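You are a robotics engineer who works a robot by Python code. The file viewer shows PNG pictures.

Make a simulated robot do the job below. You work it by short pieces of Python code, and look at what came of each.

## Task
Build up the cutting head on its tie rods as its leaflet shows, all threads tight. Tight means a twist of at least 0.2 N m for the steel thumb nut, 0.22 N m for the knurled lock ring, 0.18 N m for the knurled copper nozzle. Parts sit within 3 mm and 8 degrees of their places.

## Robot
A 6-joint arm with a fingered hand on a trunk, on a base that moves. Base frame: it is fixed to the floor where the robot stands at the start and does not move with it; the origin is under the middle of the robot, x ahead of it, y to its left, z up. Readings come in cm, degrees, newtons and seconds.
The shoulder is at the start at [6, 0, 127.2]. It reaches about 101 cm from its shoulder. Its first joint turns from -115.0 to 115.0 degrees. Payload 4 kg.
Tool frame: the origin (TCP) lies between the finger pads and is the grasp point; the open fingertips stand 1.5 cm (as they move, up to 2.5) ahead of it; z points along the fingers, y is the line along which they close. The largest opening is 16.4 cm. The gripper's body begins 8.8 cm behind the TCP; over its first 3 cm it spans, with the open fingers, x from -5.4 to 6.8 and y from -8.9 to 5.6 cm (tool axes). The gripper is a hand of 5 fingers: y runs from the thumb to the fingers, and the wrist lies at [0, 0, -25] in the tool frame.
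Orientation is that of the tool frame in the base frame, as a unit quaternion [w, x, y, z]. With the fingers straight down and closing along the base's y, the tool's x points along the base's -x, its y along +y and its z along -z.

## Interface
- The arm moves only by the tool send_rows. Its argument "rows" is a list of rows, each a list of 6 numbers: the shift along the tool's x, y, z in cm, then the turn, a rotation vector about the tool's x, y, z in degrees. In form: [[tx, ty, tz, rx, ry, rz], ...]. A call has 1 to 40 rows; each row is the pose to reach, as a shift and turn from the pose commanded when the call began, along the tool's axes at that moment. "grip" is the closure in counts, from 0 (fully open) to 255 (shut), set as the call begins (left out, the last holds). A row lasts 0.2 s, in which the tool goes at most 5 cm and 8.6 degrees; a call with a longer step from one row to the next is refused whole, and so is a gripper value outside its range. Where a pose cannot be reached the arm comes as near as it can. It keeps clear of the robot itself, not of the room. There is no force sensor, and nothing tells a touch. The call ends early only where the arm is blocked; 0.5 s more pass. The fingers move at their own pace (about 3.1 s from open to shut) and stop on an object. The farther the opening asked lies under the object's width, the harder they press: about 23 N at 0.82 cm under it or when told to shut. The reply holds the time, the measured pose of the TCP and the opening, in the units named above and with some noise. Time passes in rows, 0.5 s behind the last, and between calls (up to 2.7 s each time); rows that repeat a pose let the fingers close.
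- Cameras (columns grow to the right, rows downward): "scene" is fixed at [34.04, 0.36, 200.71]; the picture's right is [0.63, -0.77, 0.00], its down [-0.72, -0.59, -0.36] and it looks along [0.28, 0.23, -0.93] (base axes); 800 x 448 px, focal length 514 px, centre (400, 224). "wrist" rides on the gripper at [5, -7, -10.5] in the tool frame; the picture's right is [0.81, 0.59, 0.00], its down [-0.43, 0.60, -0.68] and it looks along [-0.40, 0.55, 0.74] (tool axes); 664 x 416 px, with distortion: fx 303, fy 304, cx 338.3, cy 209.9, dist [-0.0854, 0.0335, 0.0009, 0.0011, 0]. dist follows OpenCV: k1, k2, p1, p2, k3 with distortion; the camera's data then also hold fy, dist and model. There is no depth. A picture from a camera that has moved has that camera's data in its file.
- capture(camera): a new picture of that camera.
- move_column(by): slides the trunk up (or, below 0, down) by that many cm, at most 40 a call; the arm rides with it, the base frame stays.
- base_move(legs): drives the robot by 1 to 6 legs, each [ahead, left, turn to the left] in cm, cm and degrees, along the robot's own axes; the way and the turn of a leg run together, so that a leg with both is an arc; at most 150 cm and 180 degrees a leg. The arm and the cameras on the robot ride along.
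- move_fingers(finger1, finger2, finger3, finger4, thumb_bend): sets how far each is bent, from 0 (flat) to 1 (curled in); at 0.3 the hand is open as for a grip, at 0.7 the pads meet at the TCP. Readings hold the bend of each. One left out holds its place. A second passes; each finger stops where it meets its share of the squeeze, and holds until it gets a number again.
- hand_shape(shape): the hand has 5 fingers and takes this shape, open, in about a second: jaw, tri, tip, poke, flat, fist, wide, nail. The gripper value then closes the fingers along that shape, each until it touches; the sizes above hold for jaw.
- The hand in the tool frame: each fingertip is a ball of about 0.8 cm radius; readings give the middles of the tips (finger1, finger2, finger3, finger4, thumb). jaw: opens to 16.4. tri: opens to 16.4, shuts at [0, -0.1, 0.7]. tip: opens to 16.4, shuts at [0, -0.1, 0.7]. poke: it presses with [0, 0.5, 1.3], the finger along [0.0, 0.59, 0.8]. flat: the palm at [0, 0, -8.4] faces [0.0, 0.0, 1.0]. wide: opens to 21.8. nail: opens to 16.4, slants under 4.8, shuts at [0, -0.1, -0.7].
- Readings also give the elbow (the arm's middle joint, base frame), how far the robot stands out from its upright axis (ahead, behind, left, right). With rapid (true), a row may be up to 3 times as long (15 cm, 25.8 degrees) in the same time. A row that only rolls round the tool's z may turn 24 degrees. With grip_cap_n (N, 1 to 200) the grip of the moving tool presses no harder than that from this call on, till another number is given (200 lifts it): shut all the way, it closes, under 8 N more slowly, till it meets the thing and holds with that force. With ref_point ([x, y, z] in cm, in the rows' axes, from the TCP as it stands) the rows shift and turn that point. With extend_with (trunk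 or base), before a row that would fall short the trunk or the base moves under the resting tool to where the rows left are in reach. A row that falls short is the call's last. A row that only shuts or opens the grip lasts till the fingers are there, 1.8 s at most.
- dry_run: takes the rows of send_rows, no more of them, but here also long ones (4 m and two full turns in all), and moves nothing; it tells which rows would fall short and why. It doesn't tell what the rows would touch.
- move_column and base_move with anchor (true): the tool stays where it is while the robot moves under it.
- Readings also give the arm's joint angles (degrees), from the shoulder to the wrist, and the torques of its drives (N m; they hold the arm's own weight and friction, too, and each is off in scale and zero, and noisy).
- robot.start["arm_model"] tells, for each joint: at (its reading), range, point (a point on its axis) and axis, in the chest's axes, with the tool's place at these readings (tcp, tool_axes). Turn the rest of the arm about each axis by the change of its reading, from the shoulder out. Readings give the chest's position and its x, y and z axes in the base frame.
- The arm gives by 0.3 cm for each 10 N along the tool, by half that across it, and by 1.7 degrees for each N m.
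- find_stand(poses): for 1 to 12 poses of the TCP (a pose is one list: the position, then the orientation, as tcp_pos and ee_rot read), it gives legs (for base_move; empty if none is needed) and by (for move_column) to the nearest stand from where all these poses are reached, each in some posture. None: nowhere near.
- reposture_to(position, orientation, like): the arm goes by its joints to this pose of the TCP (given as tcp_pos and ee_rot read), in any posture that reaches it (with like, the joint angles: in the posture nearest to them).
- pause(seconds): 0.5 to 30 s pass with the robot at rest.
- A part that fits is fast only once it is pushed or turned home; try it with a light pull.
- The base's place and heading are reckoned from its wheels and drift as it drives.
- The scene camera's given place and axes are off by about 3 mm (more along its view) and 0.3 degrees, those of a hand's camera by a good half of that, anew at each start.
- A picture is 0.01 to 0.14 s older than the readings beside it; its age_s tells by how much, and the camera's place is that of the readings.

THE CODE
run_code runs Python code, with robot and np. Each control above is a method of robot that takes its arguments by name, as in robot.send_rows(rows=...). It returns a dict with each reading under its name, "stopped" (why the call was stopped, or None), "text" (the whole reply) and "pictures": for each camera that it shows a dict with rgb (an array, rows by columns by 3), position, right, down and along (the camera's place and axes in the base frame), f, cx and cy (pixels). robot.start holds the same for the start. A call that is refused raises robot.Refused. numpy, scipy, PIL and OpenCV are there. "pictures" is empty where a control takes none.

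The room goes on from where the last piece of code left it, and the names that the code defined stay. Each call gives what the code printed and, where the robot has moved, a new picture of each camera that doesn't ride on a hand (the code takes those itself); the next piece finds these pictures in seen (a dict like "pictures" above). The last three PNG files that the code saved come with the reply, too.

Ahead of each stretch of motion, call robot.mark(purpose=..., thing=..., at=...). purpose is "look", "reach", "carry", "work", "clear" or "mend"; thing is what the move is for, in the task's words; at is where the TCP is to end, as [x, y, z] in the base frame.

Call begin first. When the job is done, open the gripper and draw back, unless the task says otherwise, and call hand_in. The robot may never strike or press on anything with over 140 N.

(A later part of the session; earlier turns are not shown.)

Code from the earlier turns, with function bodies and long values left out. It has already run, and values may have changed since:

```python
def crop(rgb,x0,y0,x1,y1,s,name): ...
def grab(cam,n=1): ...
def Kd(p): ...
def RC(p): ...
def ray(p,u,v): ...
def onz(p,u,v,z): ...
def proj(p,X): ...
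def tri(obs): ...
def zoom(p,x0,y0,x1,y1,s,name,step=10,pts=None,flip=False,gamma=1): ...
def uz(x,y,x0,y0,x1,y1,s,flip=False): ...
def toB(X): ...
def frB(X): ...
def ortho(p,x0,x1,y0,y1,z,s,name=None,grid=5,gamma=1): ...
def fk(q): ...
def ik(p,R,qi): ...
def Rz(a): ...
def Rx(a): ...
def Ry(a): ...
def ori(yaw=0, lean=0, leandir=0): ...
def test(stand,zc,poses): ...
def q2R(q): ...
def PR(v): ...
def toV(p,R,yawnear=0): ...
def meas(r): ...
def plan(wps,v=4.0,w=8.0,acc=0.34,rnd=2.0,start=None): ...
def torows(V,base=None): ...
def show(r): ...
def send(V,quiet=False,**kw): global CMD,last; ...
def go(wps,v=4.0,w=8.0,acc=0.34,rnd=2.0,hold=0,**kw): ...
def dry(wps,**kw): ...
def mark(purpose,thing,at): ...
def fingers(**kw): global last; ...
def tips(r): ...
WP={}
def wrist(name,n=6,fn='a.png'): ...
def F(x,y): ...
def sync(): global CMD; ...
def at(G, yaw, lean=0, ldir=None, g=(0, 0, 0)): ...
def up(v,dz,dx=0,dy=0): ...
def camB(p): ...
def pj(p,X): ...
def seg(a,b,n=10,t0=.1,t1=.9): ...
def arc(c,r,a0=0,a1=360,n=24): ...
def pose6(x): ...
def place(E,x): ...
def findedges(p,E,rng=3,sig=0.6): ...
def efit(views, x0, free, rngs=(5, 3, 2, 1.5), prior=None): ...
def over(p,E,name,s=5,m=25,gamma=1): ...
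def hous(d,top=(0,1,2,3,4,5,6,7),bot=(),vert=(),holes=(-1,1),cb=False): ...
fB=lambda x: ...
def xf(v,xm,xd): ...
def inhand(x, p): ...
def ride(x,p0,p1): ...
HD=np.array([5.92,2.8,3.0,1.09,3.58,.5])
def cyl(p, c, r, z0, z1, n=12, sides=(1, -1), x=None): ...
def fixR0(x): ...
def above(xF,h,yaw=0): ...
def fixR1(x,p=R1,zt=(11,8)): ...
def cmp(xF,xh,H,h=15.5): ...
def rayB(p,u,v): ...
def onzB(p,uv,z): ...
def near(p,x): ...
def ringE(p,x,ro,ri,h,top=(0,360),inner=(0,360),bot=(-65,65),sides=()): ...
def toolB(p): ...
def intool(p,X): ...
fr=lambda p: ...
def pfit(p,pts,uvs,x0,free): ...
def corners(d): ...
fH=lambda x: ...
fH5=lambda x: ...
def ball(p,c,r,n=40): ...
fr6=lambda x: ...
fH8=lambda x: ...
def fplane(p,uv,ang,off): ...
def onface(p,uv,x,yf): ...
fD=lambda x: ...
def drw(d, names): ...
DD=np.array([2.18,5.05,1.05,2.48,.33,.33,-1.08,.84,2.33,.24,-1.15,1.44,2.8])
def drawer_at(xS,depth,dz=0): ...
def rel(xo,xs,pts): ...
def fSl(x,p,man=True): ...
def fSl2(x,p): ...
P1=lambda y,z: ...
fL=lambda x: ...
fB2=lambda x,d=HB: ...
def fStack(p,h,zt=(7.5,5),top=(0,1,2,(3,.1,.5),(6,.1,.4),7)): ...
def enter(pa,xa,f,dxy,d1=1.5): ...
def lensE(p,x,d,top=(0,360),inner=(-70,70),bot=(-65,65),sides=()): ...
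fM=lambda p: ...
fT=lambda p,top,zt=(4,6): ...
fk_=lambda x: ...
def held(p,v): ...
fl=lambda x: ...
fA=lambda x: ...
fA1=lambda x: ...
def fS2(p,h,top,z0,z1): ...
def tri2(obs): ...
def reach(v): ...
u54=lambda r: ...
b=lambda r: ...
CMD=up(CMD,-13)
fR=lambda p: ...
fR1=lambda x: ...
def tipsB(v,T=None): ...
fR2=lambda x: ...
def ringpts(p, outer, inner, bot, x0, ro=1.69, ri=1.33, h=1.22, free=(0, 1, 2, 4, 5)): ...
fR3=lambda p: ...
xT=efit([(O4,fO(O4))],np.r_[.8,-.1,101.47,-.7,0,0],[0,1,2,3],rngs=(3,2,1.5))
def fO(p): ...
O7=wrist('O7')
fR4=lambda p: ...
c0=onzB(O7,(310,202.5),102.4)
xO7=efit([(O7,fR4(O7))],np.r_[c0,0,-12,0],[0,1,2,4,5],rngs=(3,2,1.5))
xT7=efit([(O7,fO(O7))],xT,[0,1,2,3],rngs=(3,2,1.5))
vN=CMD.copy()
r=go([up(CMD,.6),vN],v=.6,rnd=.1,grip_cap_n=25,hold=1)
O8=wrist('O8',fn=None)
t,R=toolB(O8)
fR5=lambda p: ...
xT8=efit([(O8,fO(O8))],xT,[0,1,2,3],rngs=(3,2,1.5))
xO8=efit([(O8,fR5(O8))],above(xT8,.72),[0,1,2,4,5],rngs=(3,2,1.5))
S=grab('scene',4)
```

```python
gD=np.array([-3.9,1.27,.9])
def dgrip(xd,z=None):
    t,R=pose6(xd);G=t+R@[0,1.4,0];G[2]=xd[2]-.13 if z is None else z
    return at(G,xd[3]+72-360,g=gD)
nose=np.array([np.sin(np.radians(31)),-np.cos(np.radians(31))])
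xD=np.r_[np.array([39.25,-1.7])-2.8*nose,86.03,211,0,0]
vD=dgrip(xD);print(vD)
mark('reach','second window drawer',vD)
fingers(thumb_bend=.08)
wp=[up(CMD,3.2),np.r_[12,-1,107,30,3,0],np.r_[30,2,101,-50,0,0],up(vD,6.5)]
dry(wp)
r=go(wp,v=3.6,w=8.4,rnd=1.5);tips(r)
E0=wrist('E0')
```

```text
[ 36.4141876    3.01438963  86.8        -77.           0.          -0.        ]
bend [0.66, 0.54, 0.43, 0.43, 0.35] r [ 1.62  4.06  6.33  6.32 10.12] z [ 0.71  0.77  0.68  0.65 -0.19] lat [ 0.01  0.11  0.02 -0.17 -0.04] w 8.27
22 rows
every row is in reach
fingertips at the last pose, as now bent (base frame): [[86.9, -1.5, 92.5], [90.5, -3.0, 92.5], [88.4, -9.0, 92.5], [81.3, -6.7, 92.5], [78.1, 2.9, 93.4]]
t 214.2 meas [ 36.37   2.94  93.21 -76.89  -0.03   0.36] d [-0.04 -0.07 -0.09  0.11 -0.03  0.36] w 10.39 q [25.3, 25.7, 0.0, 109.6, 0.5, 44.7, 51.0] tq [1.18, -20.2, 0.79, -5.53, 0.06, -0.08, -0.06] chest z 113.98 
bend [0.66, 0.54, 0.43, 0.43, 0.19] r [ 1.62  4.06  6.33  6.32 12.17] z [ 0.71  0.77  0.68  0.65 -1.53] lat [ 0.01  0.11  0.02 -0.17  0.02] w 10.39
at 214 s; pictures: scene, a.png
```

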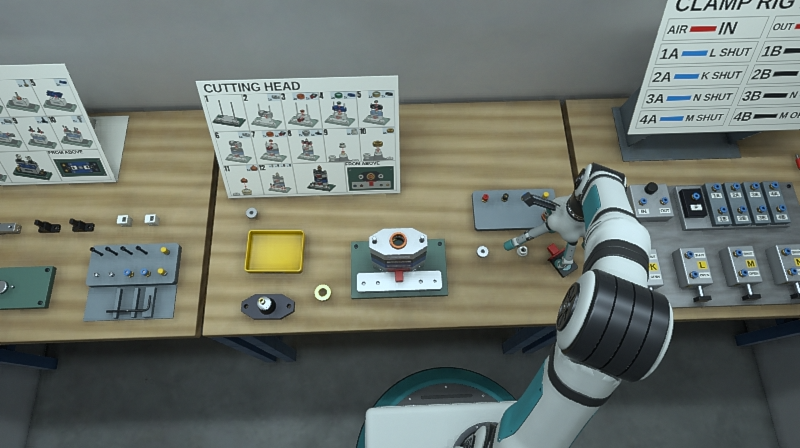

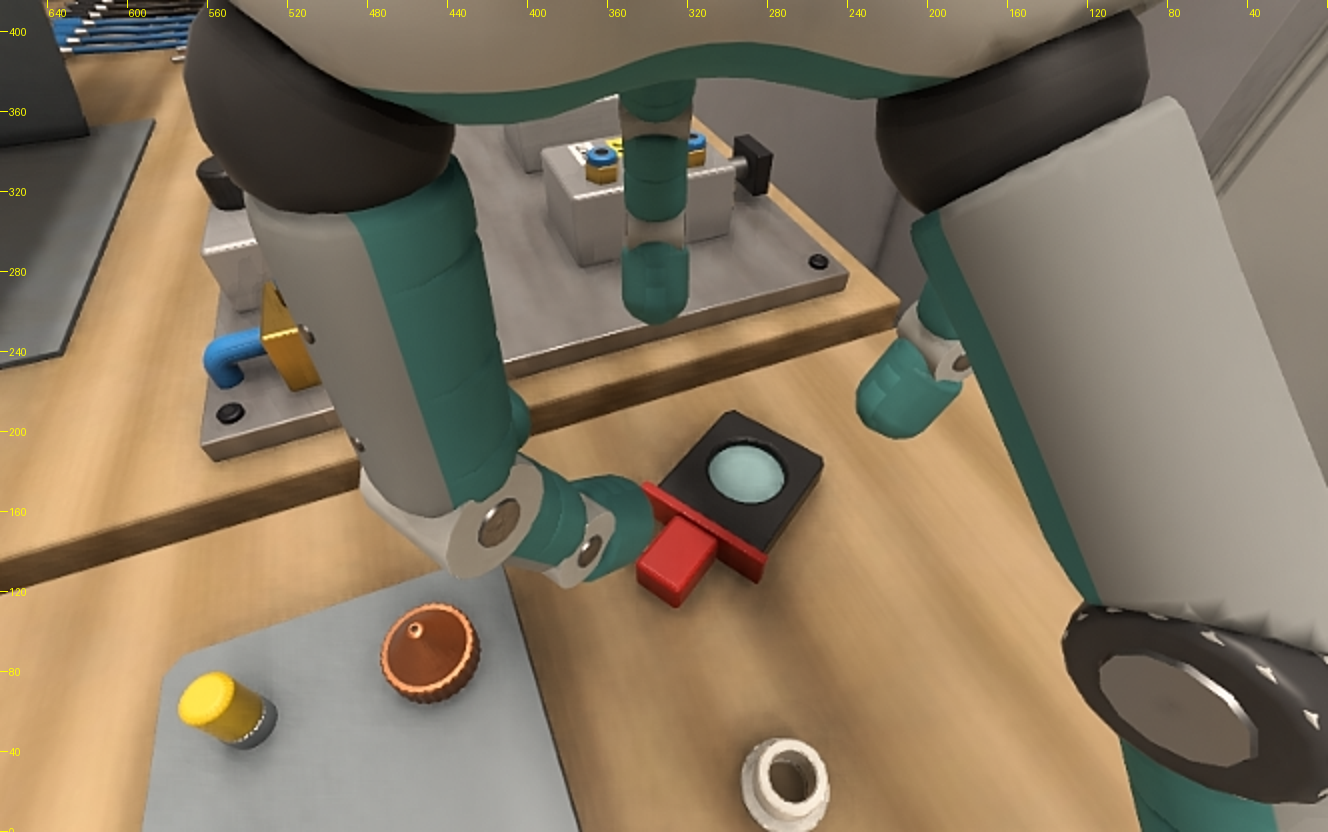

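```python
nE=['bL','bR','bN',('pI',.05,.95),('pO',.1,.95),'pBR','pVR','hL','hR','hE','hEb','hRb',('c',0,360)]
fE=lambda x:place(drw(DD,nE),x)
bw,bl=DD[0],DD[1]
xD0=pfit(E0,[[-bw,bl,0],[bw,bl,0],[0,2.8,0],[-DD[3],0,DD[5]],[DD[3],0,DD[5]]],[F(730,410),F(824,461),F(748,470),F(646,481),F(768,556)],xD,[0,1,3])
xD0=efit([(E0,fE)],xD0,[0,1,2,3],rngs=(3,2,1.5))
over(E0,fE(xD0),'b.png',s=8,gamma=.8)
vD=dgrip(xD0,85.88);print(vD,tipsB(vD))
```

```text
pfit [ 37.98   0.31  86.03 209.63   0.     0.  ] 1.69
fit [ 37.95   0.31  86.11 209.49   0.     0.  ] med 0.17 in 0.98 sd [0.01 0.01 0.02 0.09]
[ 36.61467577   2.65829462  86.78       -78.51108866   0.          -0.        ] [[35.81  4.07 86.07]
 [39.28  5.73 86.01]
 [42.38  0.05 86.1 ]
 [35.72 -3.6  86.13]
 [24.69  0.21 88.31]]
at 214 s; pictures: b.png
```

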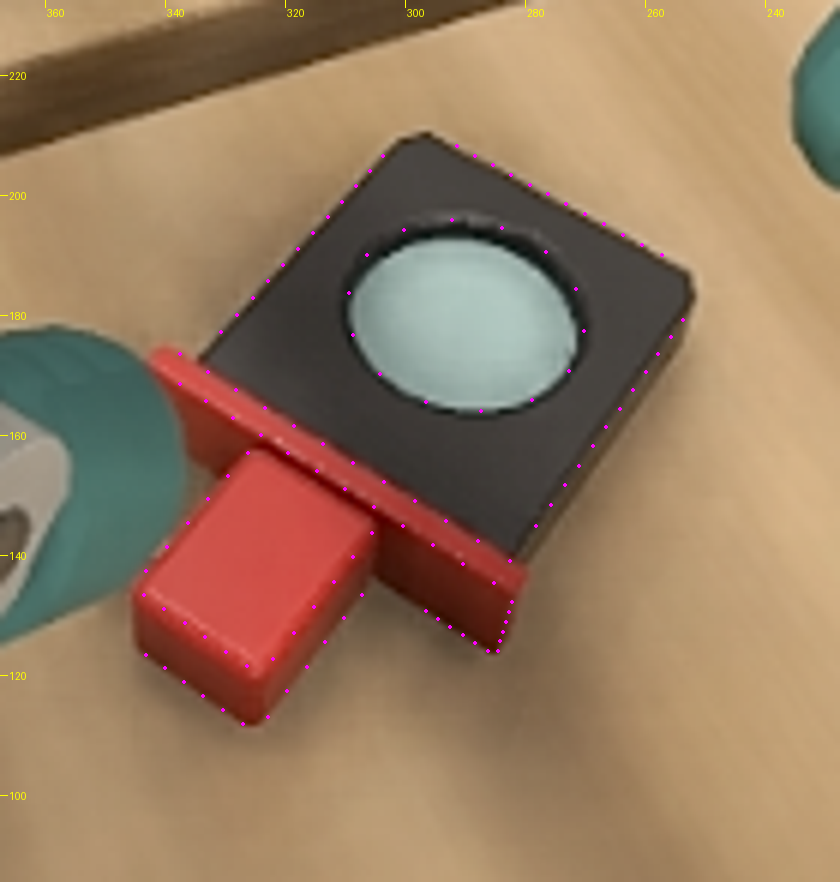

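```python
vD[2]=86.78
r=go([up(vD,2.5),vD],v=2.2,rnd=.5,grip_cap_n=14)
r=fingers(finger3=.6,finger4=.6)
E1=wrist('E1')
```

```text
t 215.6 meas [ 36.68   2.64  86.58 -78.53   0.34   0.38] d [ 0.07 -0.02 -0.2  -0.02  0.34  0.38] w 10.56 q [25.7, 32.8, 0.0, 110.3, 0.8, 36.7, 52.0] tq [1.44, -20.89, 0.84, -4.92, 0.03, -0.18, 0.01] chest z 113.98 
bend [0.66, 0.54, 0.5, 0.48, 0.16] r [ 1.62  4.06  4.89  5.25 12.28] z [ 0.71  0.77  0.73  0.77 -1.6 ] lat [ 0.01  0.11 -0.06  0.08  0.03] w 10.56
at 217 s; pictures: scene, a.png
```

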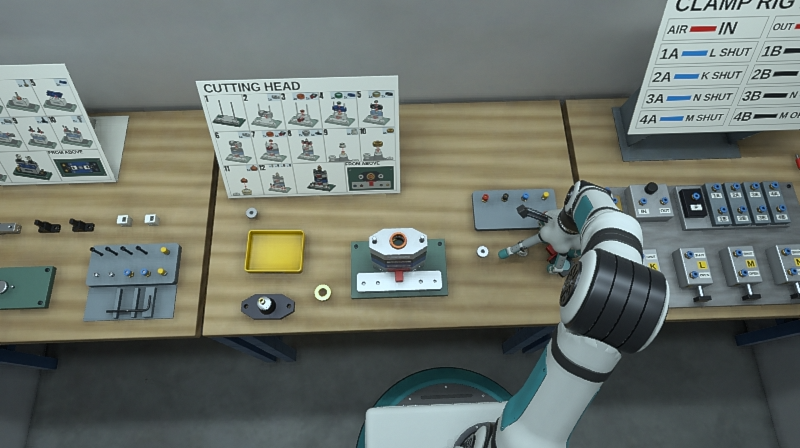

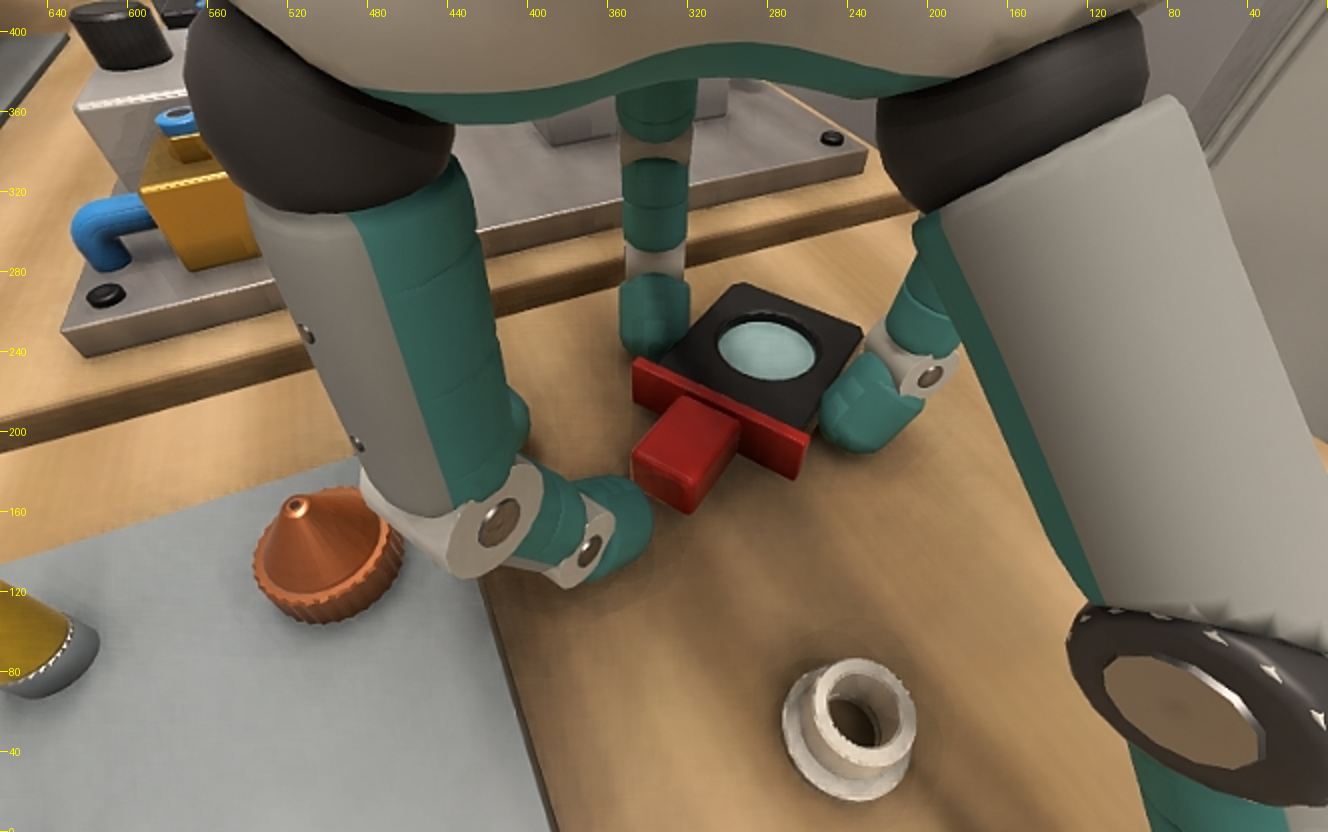

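```python
xS2=np.r_[.74,-.05,101.46,-.65,0,0]
xin=drawer_at(xS2,-1.0)
mark('carry','second window drawer',[.7,-8.8,100.8])
r=go([up(CMD,2.2)],v=1.2);tips(r)
E2=wrist('E2',fn=None)
nE2=[('bL',.6,.95),('bR',.7,.95),'bN',('pI',.05,.95),('pO',.05,.95),'pBL','pBR','pVL','pVR','hL','hR','hE','hEb','hRb',('c',0,360)]
fE2=lambda x:place(drw(DD,nE2),x)
xp=xD0.copy();xp[2]+=2.2
xD2=efit([(E2,fE2)],xp,range(6),rngs=(5,4,3,2,1.5))
over(E2,fE2(xD2),'b.png',s=8,gamma=.8)
print(intool(E2,xD2[:3]))
```

```text
t 218.0 meas [ 36.54   2.5   88.94 -78.58   0.28   0.16] d [-0.07 -0.16 -0.04 -0.07  0.28  0.16] w 10.56 q [25.6, 30.1, 0.0, 110.5, 0.5, 39.2, 52.3] tq [1.3, -20.48, 0.74, -5.53, 0.06, 0.0, 0.0] chest z 113.98 
bend [0.66, 0.54, 0.53, 0.5, 0.16] r [ 1.62  4.06  4.13  4.8  12.28] z [ 0.71  0.77  0.75  0.98 -1.6 ] lat [ 0.01  0.11  0.05 -0.1   0.03] w 10.56
fit [ 37.54   0.38  88.55 213.4    2.29   1.23] med 0.14 in 0.91 sd [0.02 0.02 0.03 0.16 0.32 0.29]
[-2.18465081  0.64870554  0.47399825]
at 218 s; pictures: scene, b.png
```

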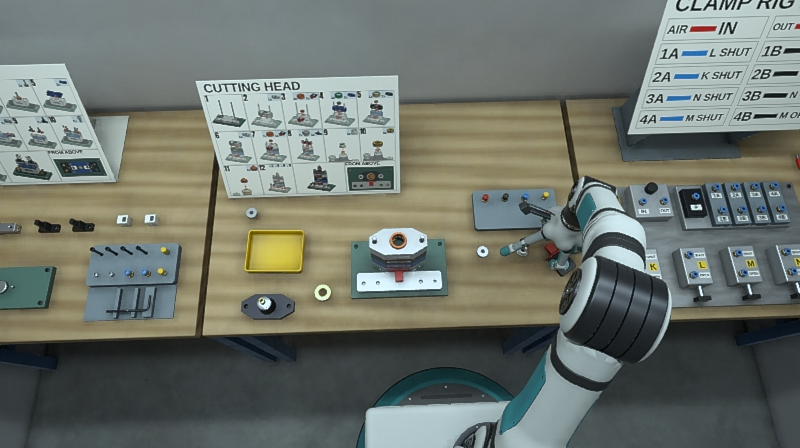

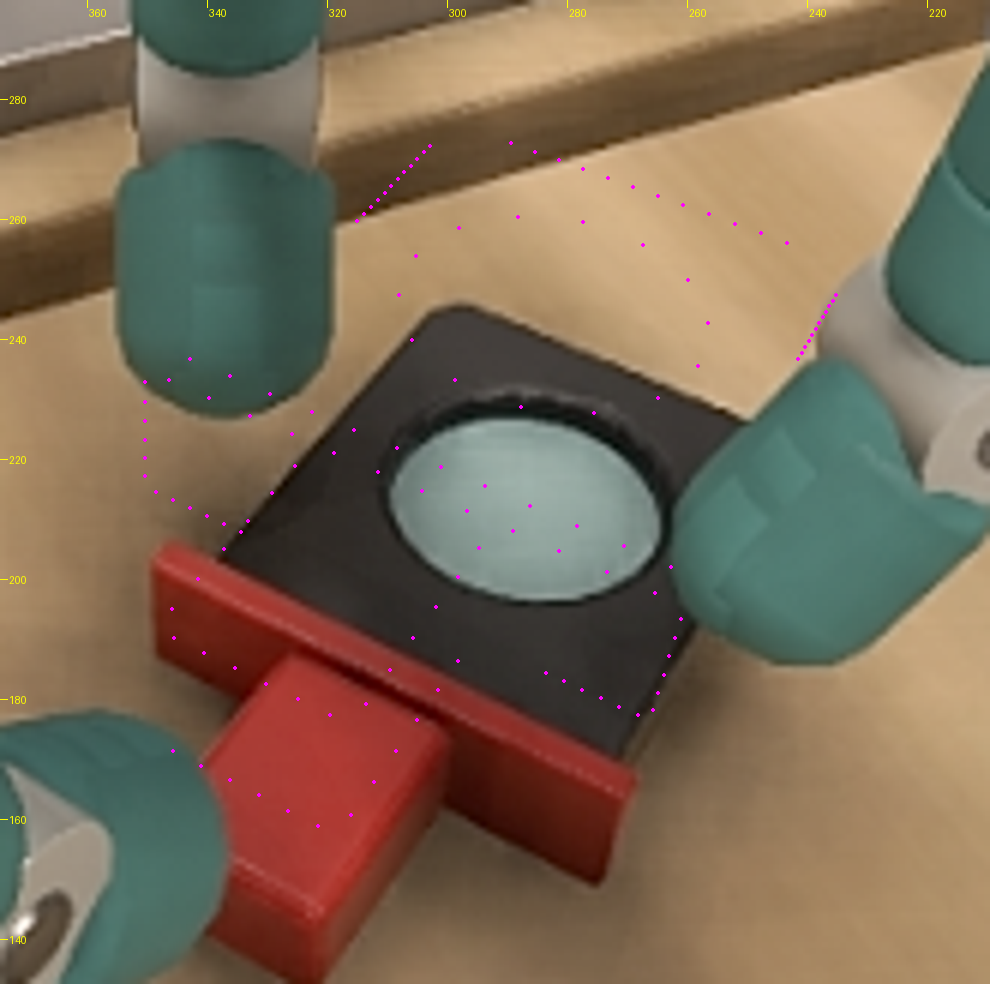

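```python
nE3=[('bL',.05,.95),('bN',.05,.8),('pI',.05,.95),('pO',.05,.95),'pBL','pBR','pVL','pVR','hR','hRb',('c',30,300)]
fE3=lambda x:place(drw(DD,nE3),x)
xD2=efit([(E2,fE3)],xD0,[0,1,2,3],rngs=(5,4,3,2,1.5))
vD=dgrip(xD2,85.88);vD[2]=86.85;print(vD)
mark('mend','second window drawer',vD)
r=fingers(finger3=.44,finger4=.44)
r=go([up(vD,1.6)],v=1,grip_cap_n=24);tips(r)
```

```text
fit [ 37.48   0.45  86.08 212.     0.     0.  ] med 0.14 in 0.99 sd [0.01 0.01 0.02 0.09]
[ 36.04540534   2.7357611   86.85       -75.99773932   0.          -0.        ]
bend [0.66, 0.54, 0.45, 0.44, 0.16] r [ 1.62  4.06  5.8   6.08 12.28] z [ 0.71  0.77  0.74  0.71 -1.6 ] lat [ 0.01  0.11  0.04 -0.    0.03] w 10.56
t 220.2 meas [ 36.06   2.81  88.44 -75.71  -0.08   0.14] d [ 0.02  0.08 -0.01  0.29 -0.08  0.14] w 10.45 q [24.9, 30.6, 0.0, 110.5, 0.4, 38.9, 50.3] tq [1.68, -20.6, 0.88, -5.07, 0.21, -0.15, -0.06] chest z 113.98 
bend [0.66, 0.54, 0.44, 0.44, 0.18] r [ 1.62  4.06  6.08  6.08 12.18] z [ 0.71  0.77  0.59  0.71 -1.49] lat [ 0.01  0.11 -0.02 -0.    0.01] w 10.45
at 220 s; pictures: scene
```

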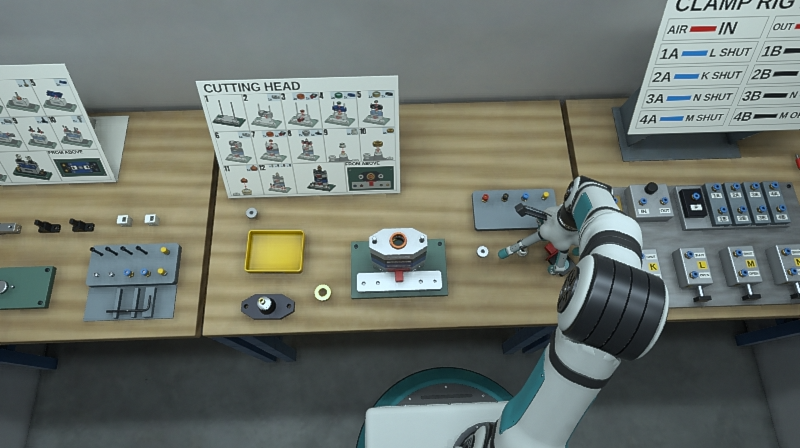

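```python
vD[2]=86.92
r=go([vD],v=1)
r=fingers(finger3=.6,finger4=.6)
r=send([CMD]);tips(r)
E3=wrist('E3',fn=None)
xD3=efit([(E3,fE2)],xD2,range(6),rngs=(5,4,3,2,1.5))
over(E3,fE2(xD3),'b.png',s=8,gamma=.8)
print(intool(E3,xD3[:3]))
```

```text
t 221.3 meas [ 35.91   2.63  86.84 -75.71  -0.08   0.14] d [-0.13 -0.11 -0.08  0.29 -0.08  0.14] w 10.45 q [24.9, 32.5, 0.0, 110.5, 0.4, 37.1, 50.4] tq [1.44, -21.33, 0.75, -4.83, 0.11, -0.14, -0.06] chest z 113.98 
bend [0.66, 0.54, 0.53, 0.52, 0.18] r [ 1.71  4.03  4.28  4.34 12.18] z [ 0.72  0.59  0.74  0.91 -1.49] lat [-0.01 -0.02  0.46 -0.27  0.01] w 10.45
t 222.9 meas [ 36.05   2.8   86.78 -75.71  -0.08   0.14] d [ 0.    0.06 -0.14  0.29 -0.08  0.14] w 10.52 q [24.8, 32.6, 0.0, 110.3, 0.4, 37.3, 50.5] tq [1.16, -20.44, 0.7, -4.89, 0.16, -0.26, -0.05] chest z 113.98 
bend [0.66, 0.54, 0.53, 0.52, 0.18] r [ 1.71  4.03  4.31  4.34 12.18] z [ 0.72  0.59  0.76  0.91 -1.49] lat [-0.01 -0.02  0.33 -0.27  0.01] w 10.52
fit [ 38.14  -0.08  85.13 213.8    0.02  -7.09] med 0.17 in 0.82 sd [0.03 0.02 0.04 0.14 0.32 0.32]
[-3.09823231  1.44636877  1.7543648 ]
at 223 s; pictures: scene, b.png
```

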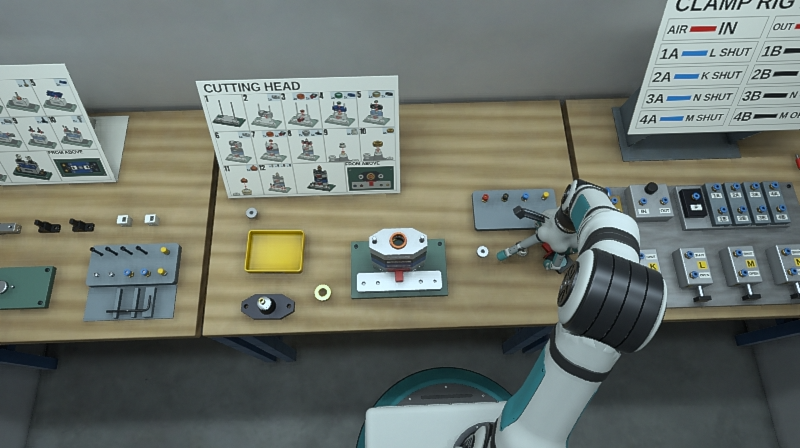

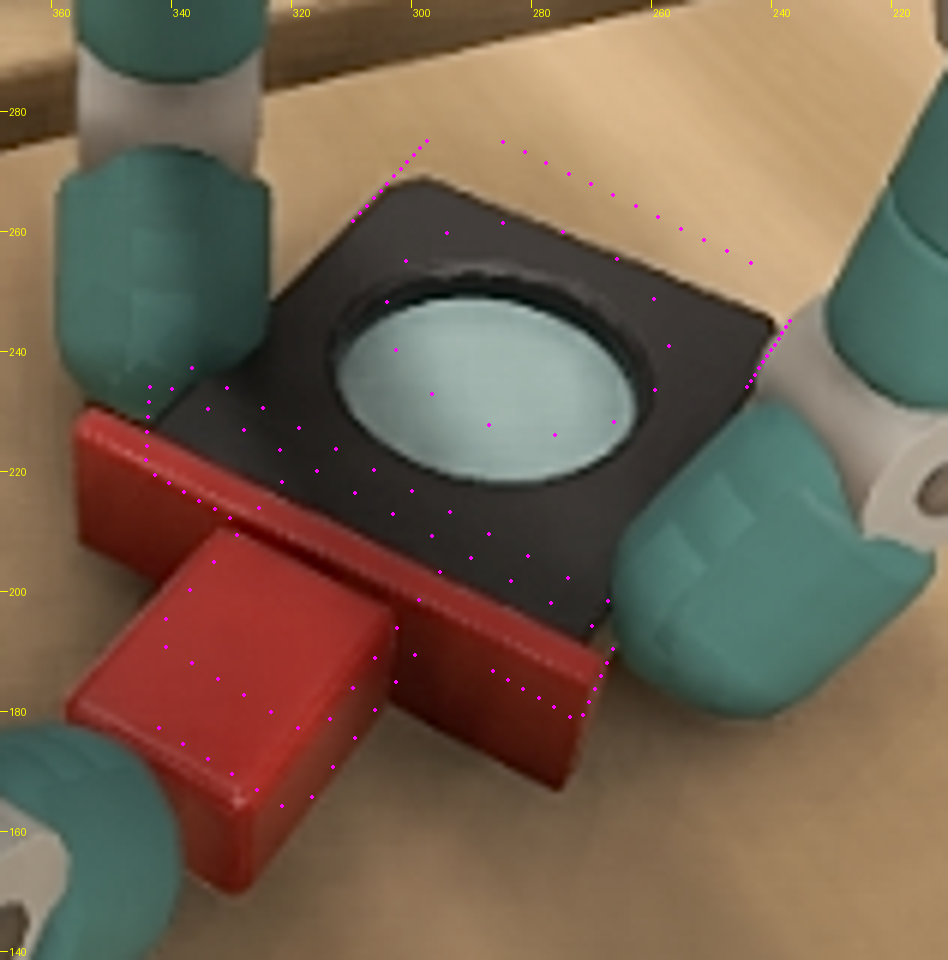

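```python
pts_=[[-bw,bl,0],[bw,bl,0],[0,2.8,0],[-DD[3],-.33,DD[5]],[DD[3],-.33,DD[5]],[DD[3],-.33,DD[6]],[DD[7],-2.66,DD[9]]]
uv_=[(300.5,270),(238,245),(287,237),(356,228),(269.5,185),(275.5,167),(328.5,164.5)]
xD3=pfit(E3,pts_,uv_,xD2,range(6))
nE2=[('bL',.6,.95),'bN',('pI',.05,.95),('pO',.05,.95),'pBL','pBR','pVL','pVR','hL','hR',('hE',.3,.9),'hRb',('c',0,360)]
fE2=lambda x:place(drw(DD,nE2),x)
xD3=efit([(E3,fE2)],xD3,range(6),rngs=(3,2,1.5))
mark('carry','second window drawer',[.7,-8.8,100.8])
r=go([up(CMD,3.2)],v=1.6);tips(r)
E4=wrist('E4',fn=None)
xp=ride(xD3,E3,E4)
xD4=efit([(E4,fE2)],xp,range(6),rngs=(5,4,3,2,1.5));print('slip',(xD4-xp).round(2))
over(E4,fE2(xD4),'b.png',s=8,gamma=.8)
print(intool(E4,xD4[:3]))
```

```text
pfit [ 37.13   1.02  85.95 213.97   0.21  -0.1 ] 1.74
fit [ 37.01   1.07  86.05 213.85   0.12   0.11] med 0.16 in 0.96 sd [0.02 0.01 0.02 0.08 0.14 0.14]
t 224.2 meas [ 35.93   2.73  90.01 -75.71   0.03   0.11] d [-0.11 -0.01 -0.11  0.29  0.03  0.11] w 10.53 q [24.9, 28.7, 0.0, 110.6, 0.4, 40.7, 50.3] tq [1.16, -20.54, 0.78, -5.34, 0.07, -0.04, 0.03] chest z 113.98 
bend [0.66, 0.54, 0.52, 0.52, 0.18] r [ 1.71  4.03  4.31  4.34 12.18] z [ 0.72  0.59  0.76  0.91 -1.49] lat [-0.01 -0.02  0.33 -0.27  0.01] w 10.53
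fit [ 36.96   0.95  89.27 213.48   0.94  -0.01] med 0.17 in 0.95 sd [0.01 0.01 0.02 0.08 0.14 0.14]
slip [ 0.06 -0.04 -0.08 -0.28  0.56 -0.25]
[-1.76312437  0.67949594  0.92045533]
at 224 s; pictures: scene, b.png
```

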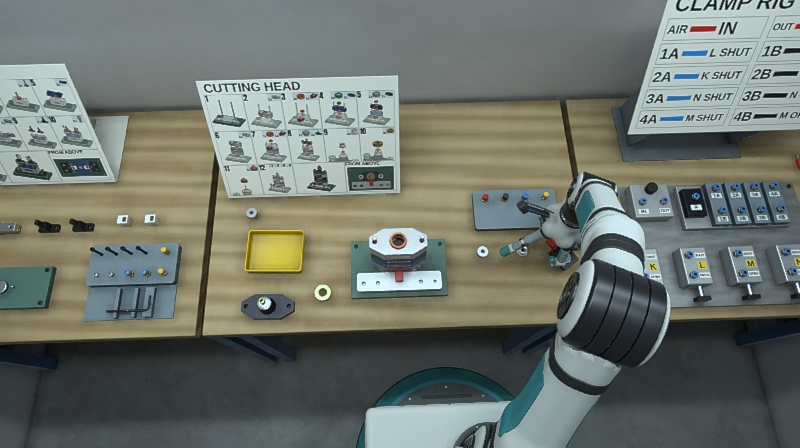

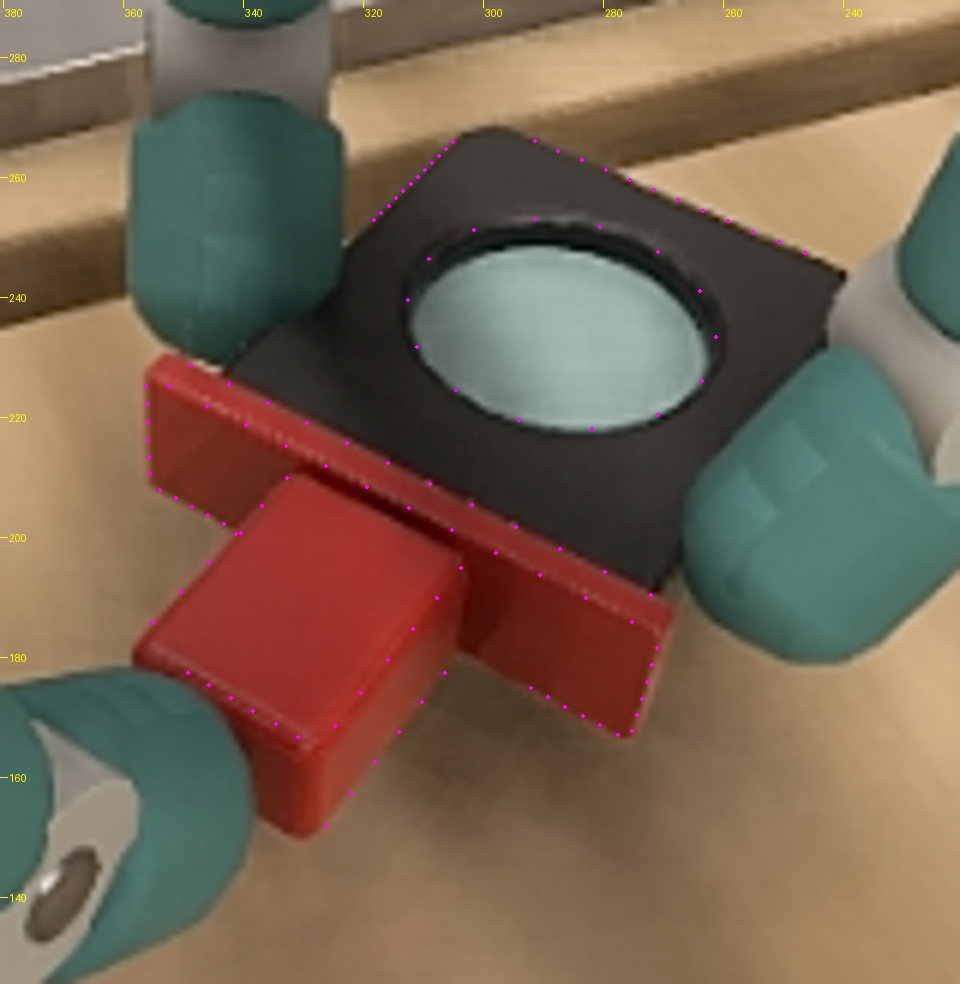

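```python
xin=drawer_at(xS2,-1.0);xin[3]+=360
vI=xf(CMD,xD4,xin);print(vI)
wp=[np.r_[33,0,95,-62,0,0],np.r_[20,-9,101,5,0,0],up(vI,.3,4,-2.2)-[0,0,0,12,0,0],up(vI,0,0,-1),vI]
dry(wp)
r=go(wp,v=3.5,w=8.4,rnd=1.5,hold=1);tips(r)
E5=wrist('E5')
xp=ride(xD4,E4,E5)
xD5=efit([(E5,fE2)],xp,range(6),rngs=(4,3,2,1.5));print('slip',(xD5-xp).round(2))
```

```text
[  0.38753649 -10.90327326 101.00937757  69.8757681    0.7687794   -0.53779007]
21 rows
every row is in reach
fingertips at the last pose, as now bent (base frame): [[50.8, 13.7, 100.2], [48.7, 17.0, 100.3], [52.9, 19.1, 100.2], [56.4, 14.8, 100.1], [56.5, 3.4, 102.5]]
t 229.3 meas [  0.44 -10.77 101.07  69.69   0.94  -0.43] d [ 0.05  0.13  0.06 -0.18  0.18  0.11] w 10.55 q [-25.6, -4.4, 0.0, 135.3, -1.1, 48.3, -43.6] tq [1.4, -9.86, 0.83, -6.14, -0.02, -0.1, -0.02] chest z 114.26 
bend [0.66, 0.54, 0.52, 0.52, 0.18] r [ 1.71  4.03  4.31  4.34 12.21] z [ 0.72  0.59  0.76  0.91 -1.48] lat [-0.01 -0.02  0.33 -0.27  0.  ] w 10.55
fit [  0.35  -9.15 100.3  358.81  -0.05   0.57] med 0.18 in 0.95 sd [0.01 0.02 0.02 0.09 0.11 0.16]
slip [-0.01  0.    0.02 -0.22 -0.46  0.26]
at 229 s; pictures: scene, a.png
```

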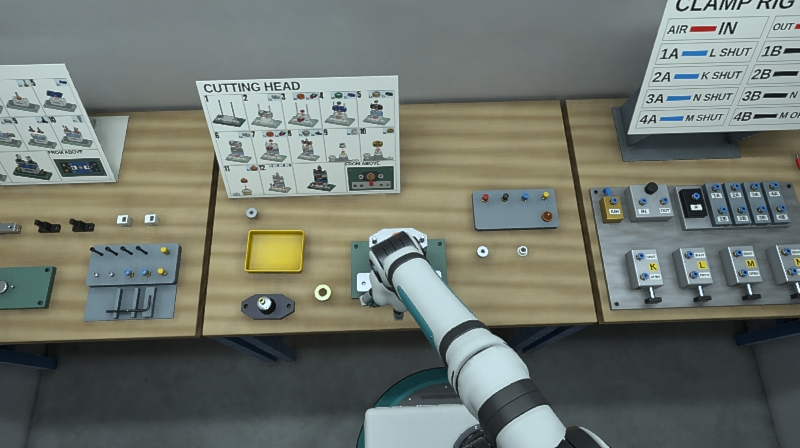

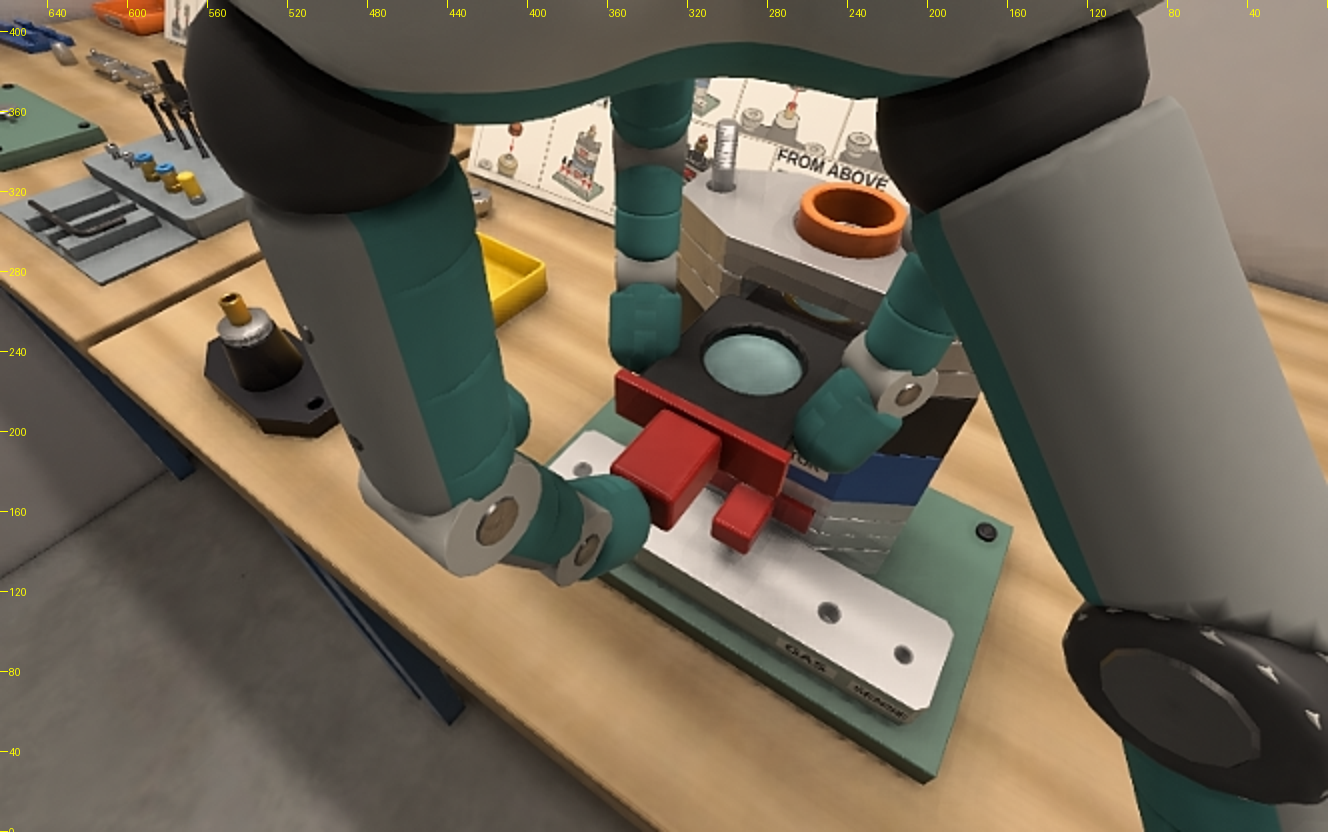

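```python
def fQ(p,top=((0,.1,.9),(1,.05,.7),(6,.3,.9)),man=True):
    def f(x):
        E=[place(np.r_[hous(HD,top=top,holes=(),vert=()),seg([-3,-2.8,0],[-3,-2.8,-1.1],5),arc([-4.8,0,0],.55,200,360,6)],x),cyl(p,(-4.8,0),.4,.6,1.9,8,x=x)]
        if man: E.append(place(np.r_[arc([-8,-5.2,-13.25],.44,n=12),arc([4.8,-5.2,-13.25],.46,n=12),arc([8,-5.2,-13.25],.37,n=12)],x))
        return np.concatenate(E)
    return f
xQ=efit([(E5,fQ(E5))],xS2,[0,1,2,3],rngs=(4,3,2,1.5))
slot=np.r_[seg([-2.25,-2.8,-1.2],[2.25,-2.8,-1.2],12,0,1),seg([-2.25,-2.8,-1.2],[-2.25,-2.8,-2.4],5,0,1),seg([-2.25,-2.8,-2.4],[2.25,-2.8,-2.4],12,0,1)]
over(E5,np.r_[fQ(E5,man=False)(xQ),place(slot,xQ),fE2(xD5)],'b.png',s=6,m=12,gamma=.8)
print(rel(xD5,xQ,[[-bw,bl,0],[bw,bl,0],[-bw,0,0],[bw,0,0],[0,bl,-1.05]]))
```

```text
fit [  0.61  -0.16 101.49  -0.72   0.     0.  ] med 0.13 in 0.93 sd [0.01 0.01 0.01 0.06]
[[-2.28 -3.92 -1.18]
 [ 2.08 -3.96 -1.22]
 [-2.32 -8.97 -1.17]
 [ 2.04 -9.01 -1.21]
 [-0.11 -3.94 -2.25]]
at 229 s; pictures: b.png
```

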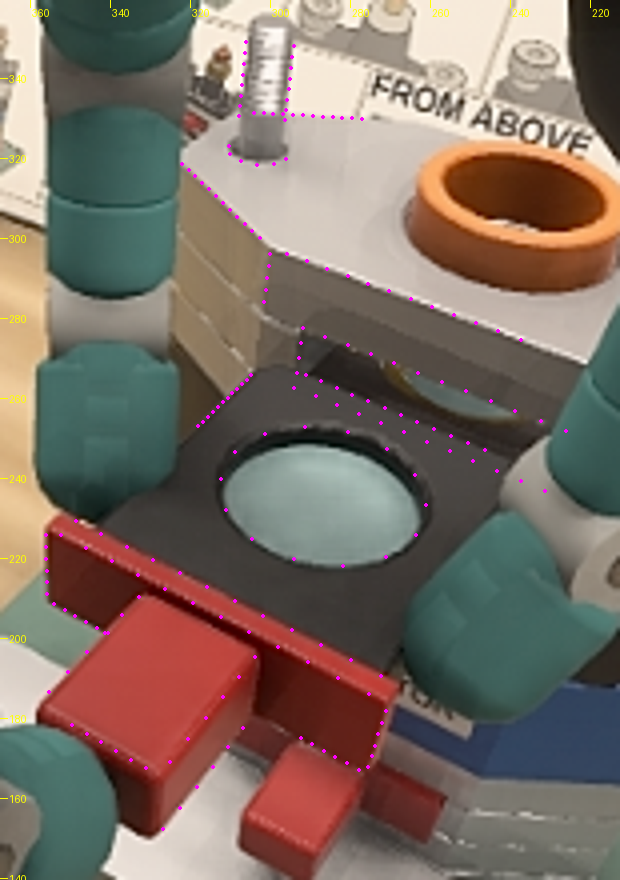

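```python
xd=drawer_at(xQ,-.2);xd[3]+=360
v=xf(CMD,xD5,xd);print(v)
mark('work','second window drawer',up(v,0,0,1.7))
r=go([v],v=.6)
E6=wrist('E6',fn=None)
xD6=efit([(E6,fE2)],ride(xD5,E5,E6),range(6),rngs=(3,2,1.5))
xQ6=efit([(E6,fQ(E6))],xQ,[0,1,2,3],rngs=(4,3,2,1.5))
over(E6,np.r_[fQ(E6,man=False)(xQ6),place(slot,xQ6)[:17],fE2(xD6)],'b.png',s=6,m=12,gamma=.8)
zoom(E6,230,235,320,310,12,'c.png',flip=True,gamma=.6)
print(rel(xD6,xQ6,[[-bw,bl,0],[bw,bl,0],[-bw,0,0],[bw,0,0],[0,bl,-1.05]]))
```

```text
[  0.54979065  -9.96295736 100.9252214   70.34892889   0.82726117  -1.09658902]
t 230.2 meas [  0.61 -10.16 100.97  70.16   0.95  -1.1 ] d [ 0.06 -0.2   0.04 -0.19  0.12  0.  ] w 10.55 q [-25.1, -2.9, 0.0, 134.0, -1.8, 48.6, -44.1] tq [1.52, -10.1, 0.81, -6.22, -0.03, -0.17, -0.04] chest z 114.26 
fit [  0.61  -8.23 100.07 359.5   -0.21  -0.24] med 0.18 in 0.93 sd [0.01 0.02 0.02 0.08 0.11 0.16]
fit [  0.71  -0.07 101.46  -0.49   0.     0.  ] med 0.23 in 0.87 sd [0.01 0.01 0.01 0.06]
[[-2.21 -3.1  -1.42]
 [ 2.15 -3.1  -1.4 ]
 [-2.21 -8.15 -1.4 ]
 [ 2.15 -8.15 -1.39]
 [-0.03 -3.11 -2.46]]
at 230 s; pictures: scene, b.png, c.png
```

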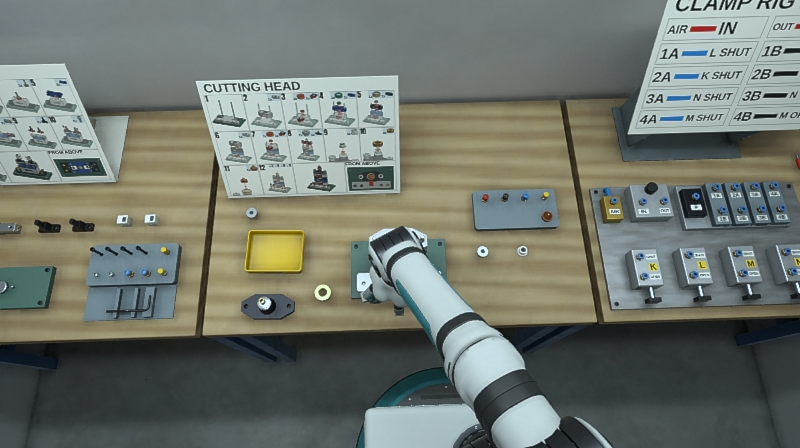

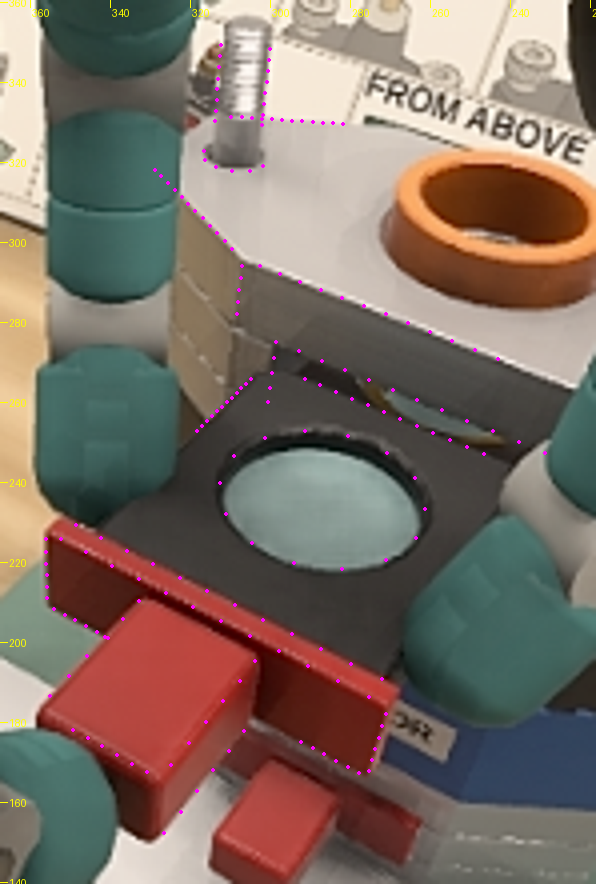

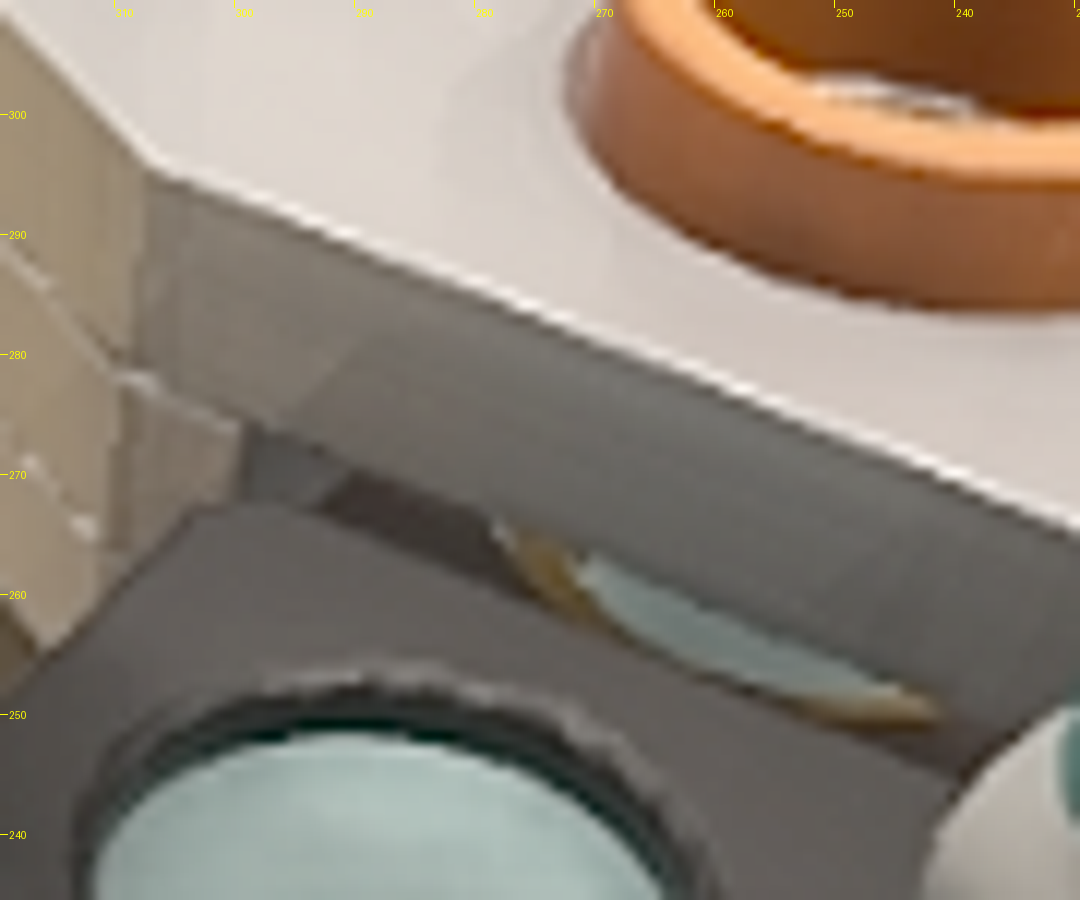

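```python
r=go([up(CMD,.12,.02,.1),up(CMD,.12,.03,1.8)],v=.5,rnd=.05);tips(r)
E7=wrist('E7',fn=None)
fE7=lambda x:place(drw(DD,[('pI',.05,.95),('pO',.05,.95),'pBL','pBR','pVL','pVR','hL','hR',('hE',.3,.9),'hRb',('c',-180,20)]),x)
xp=ride(xD6,E6,E7)
xD7=efit([(E7,fE7)],xp,range(6),rngs=(3,2,1.5));print('slip',(xD7-xp).round(2))
xQ7=efit([(E7,fQ(E7,top=((1,.05,.7),(6,.3,.9))))],xQ,[0,1,2,3],rngs=(4,3,2,1.5))
over(E7,np.r_[fQ(E7,man=False)(xQ7),place(slot,xQ7)[:17],fE7(xD7)],'b.png',s=6,m=12,gamma=.8)
print(rel(xD7,xQ7,[[-bw,bl,0],[bw,bl,0],[-bw,0,0],[bw,0,0],[0,bl,-1.05]]))
```

```text
t 231.9 meas [  0.55  -8.3  101.11  70.03   0.85  -1.04] d [-0.03 -0.13  0.06 -0.32  0.02  0.06] w 10.55 q [-23.8, -0.5, 0.0, 131.2, -1.7, 48.9, -45.4] tq [1.62, -11.64, 0.73, -6.27, -0.05, 0.01, -0.03] chest z 114.26 
bend [0.66, 0.54, 0.52, 0.52, 0.18] r [ 1.71  4.03  4.31  4.34 12.21] z [ 0.72  0.59  0.76  0.91 -1.48] lat [-0.01 -0.02  0.33 -0.27  0.  ] w 10.55
fit [  0.6   -6.51 100.18 359.34  -0.89  -0.03] med 0.15 in 0.93 sd [0.01 0.02 0.02 0.14 0.21 0.22]
slip [-0.   -0.    0.02 -0.03 -0.62  0.17]
fit [  0.69  -0.19 101.46  -0.64   0.     0.  ] med 0.11 in 0.95 sd [0.01 0.01 0.01 0.05]
[[-2.19 -1.27 -1.36]
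 [ 2.17 -1.27 -1.36]
 [-2.2  -6.32 -1.28]
 [ 2.16 -6.32 -1.28]
 [-0.01 -1.28 -2.41]]
at 232 s; pictures: scene, b.png
```

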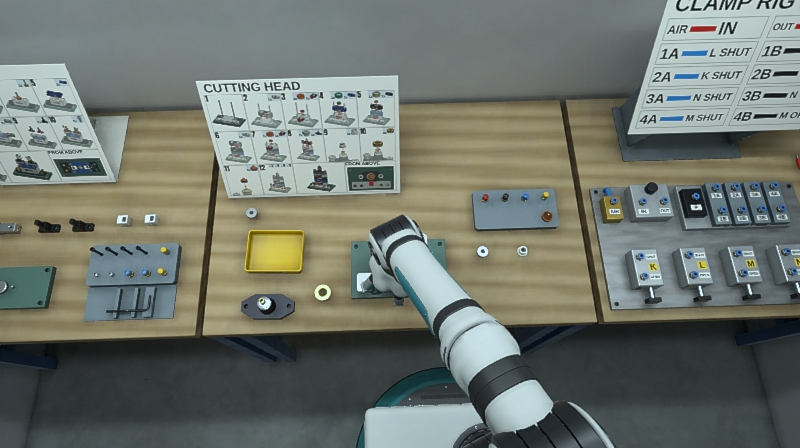

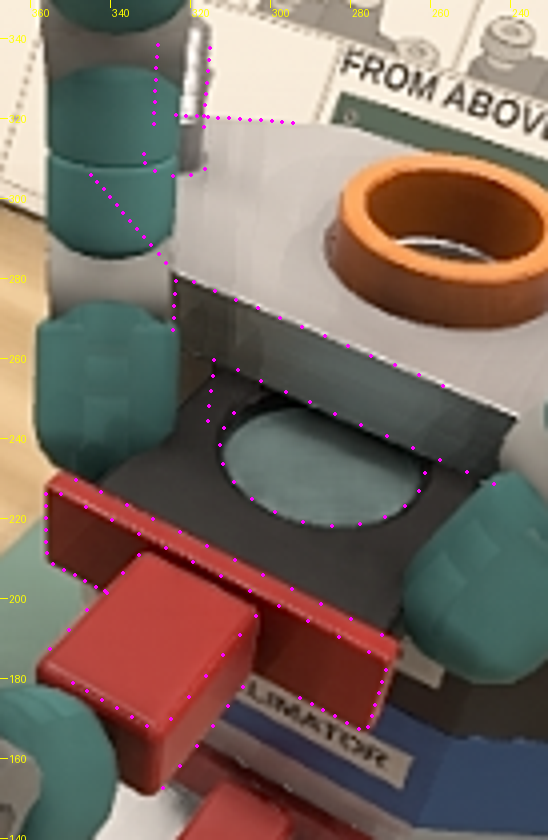

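```python
r=fingers(finger3=.465,finger4=.465)
r=go([up(CMD,.6,0,-.35),up(CMD,2.1,0,-.6)],v=1.2,rnd=.2)
r=fingers(finger3=.8,finger4=.8)
E8=wrist('E8')
xD8=efit([(E8,fE7)],xD7,range(6),rngs=(5,4,3,2,1.5))
```

```text
bend [0.66, 0.54, 0.46, 0.46, 0.18] r [ 1.71  4.03  5.64  5.68 12.21] z [ 0.72  0.59  0.76  0.92 -1.48] lat [-0.01 -0.02  0.06 -0.18  0.  ] w 10.55
t 234.2 meas [  0.53  -8.91 103.21  70.28   1.05  -1.15] d [-0.05 -0.14  0.06 -0.07  0.22 -0.06] w 10.55 q [-24.2, -3.5, 0.0, 130.9, -1.7, 52.1, -45.3] tq [1.07, -9.74, 0.91, -6.56, 0.03, 0.0, -0.05] chest z 114.26 
bend [0.66, 0.54, 0.59, 0.6, 0.18] r [ 1.71  4.03  2.93  2.88 12.21] z [ 0.72  0.59  0.65  0.59 -1.48] lat [-0.01 -0.02  0.02 -0.02  0.  ] w 10.55
fit [  0.82  -6.2   99.83 357.    -4.45   3.68] med 0.27 in 0.73 sd [0.02 0.04 0.05 0.21 0.35 0.36]
at 235 s; pictures: scene, a.png
```

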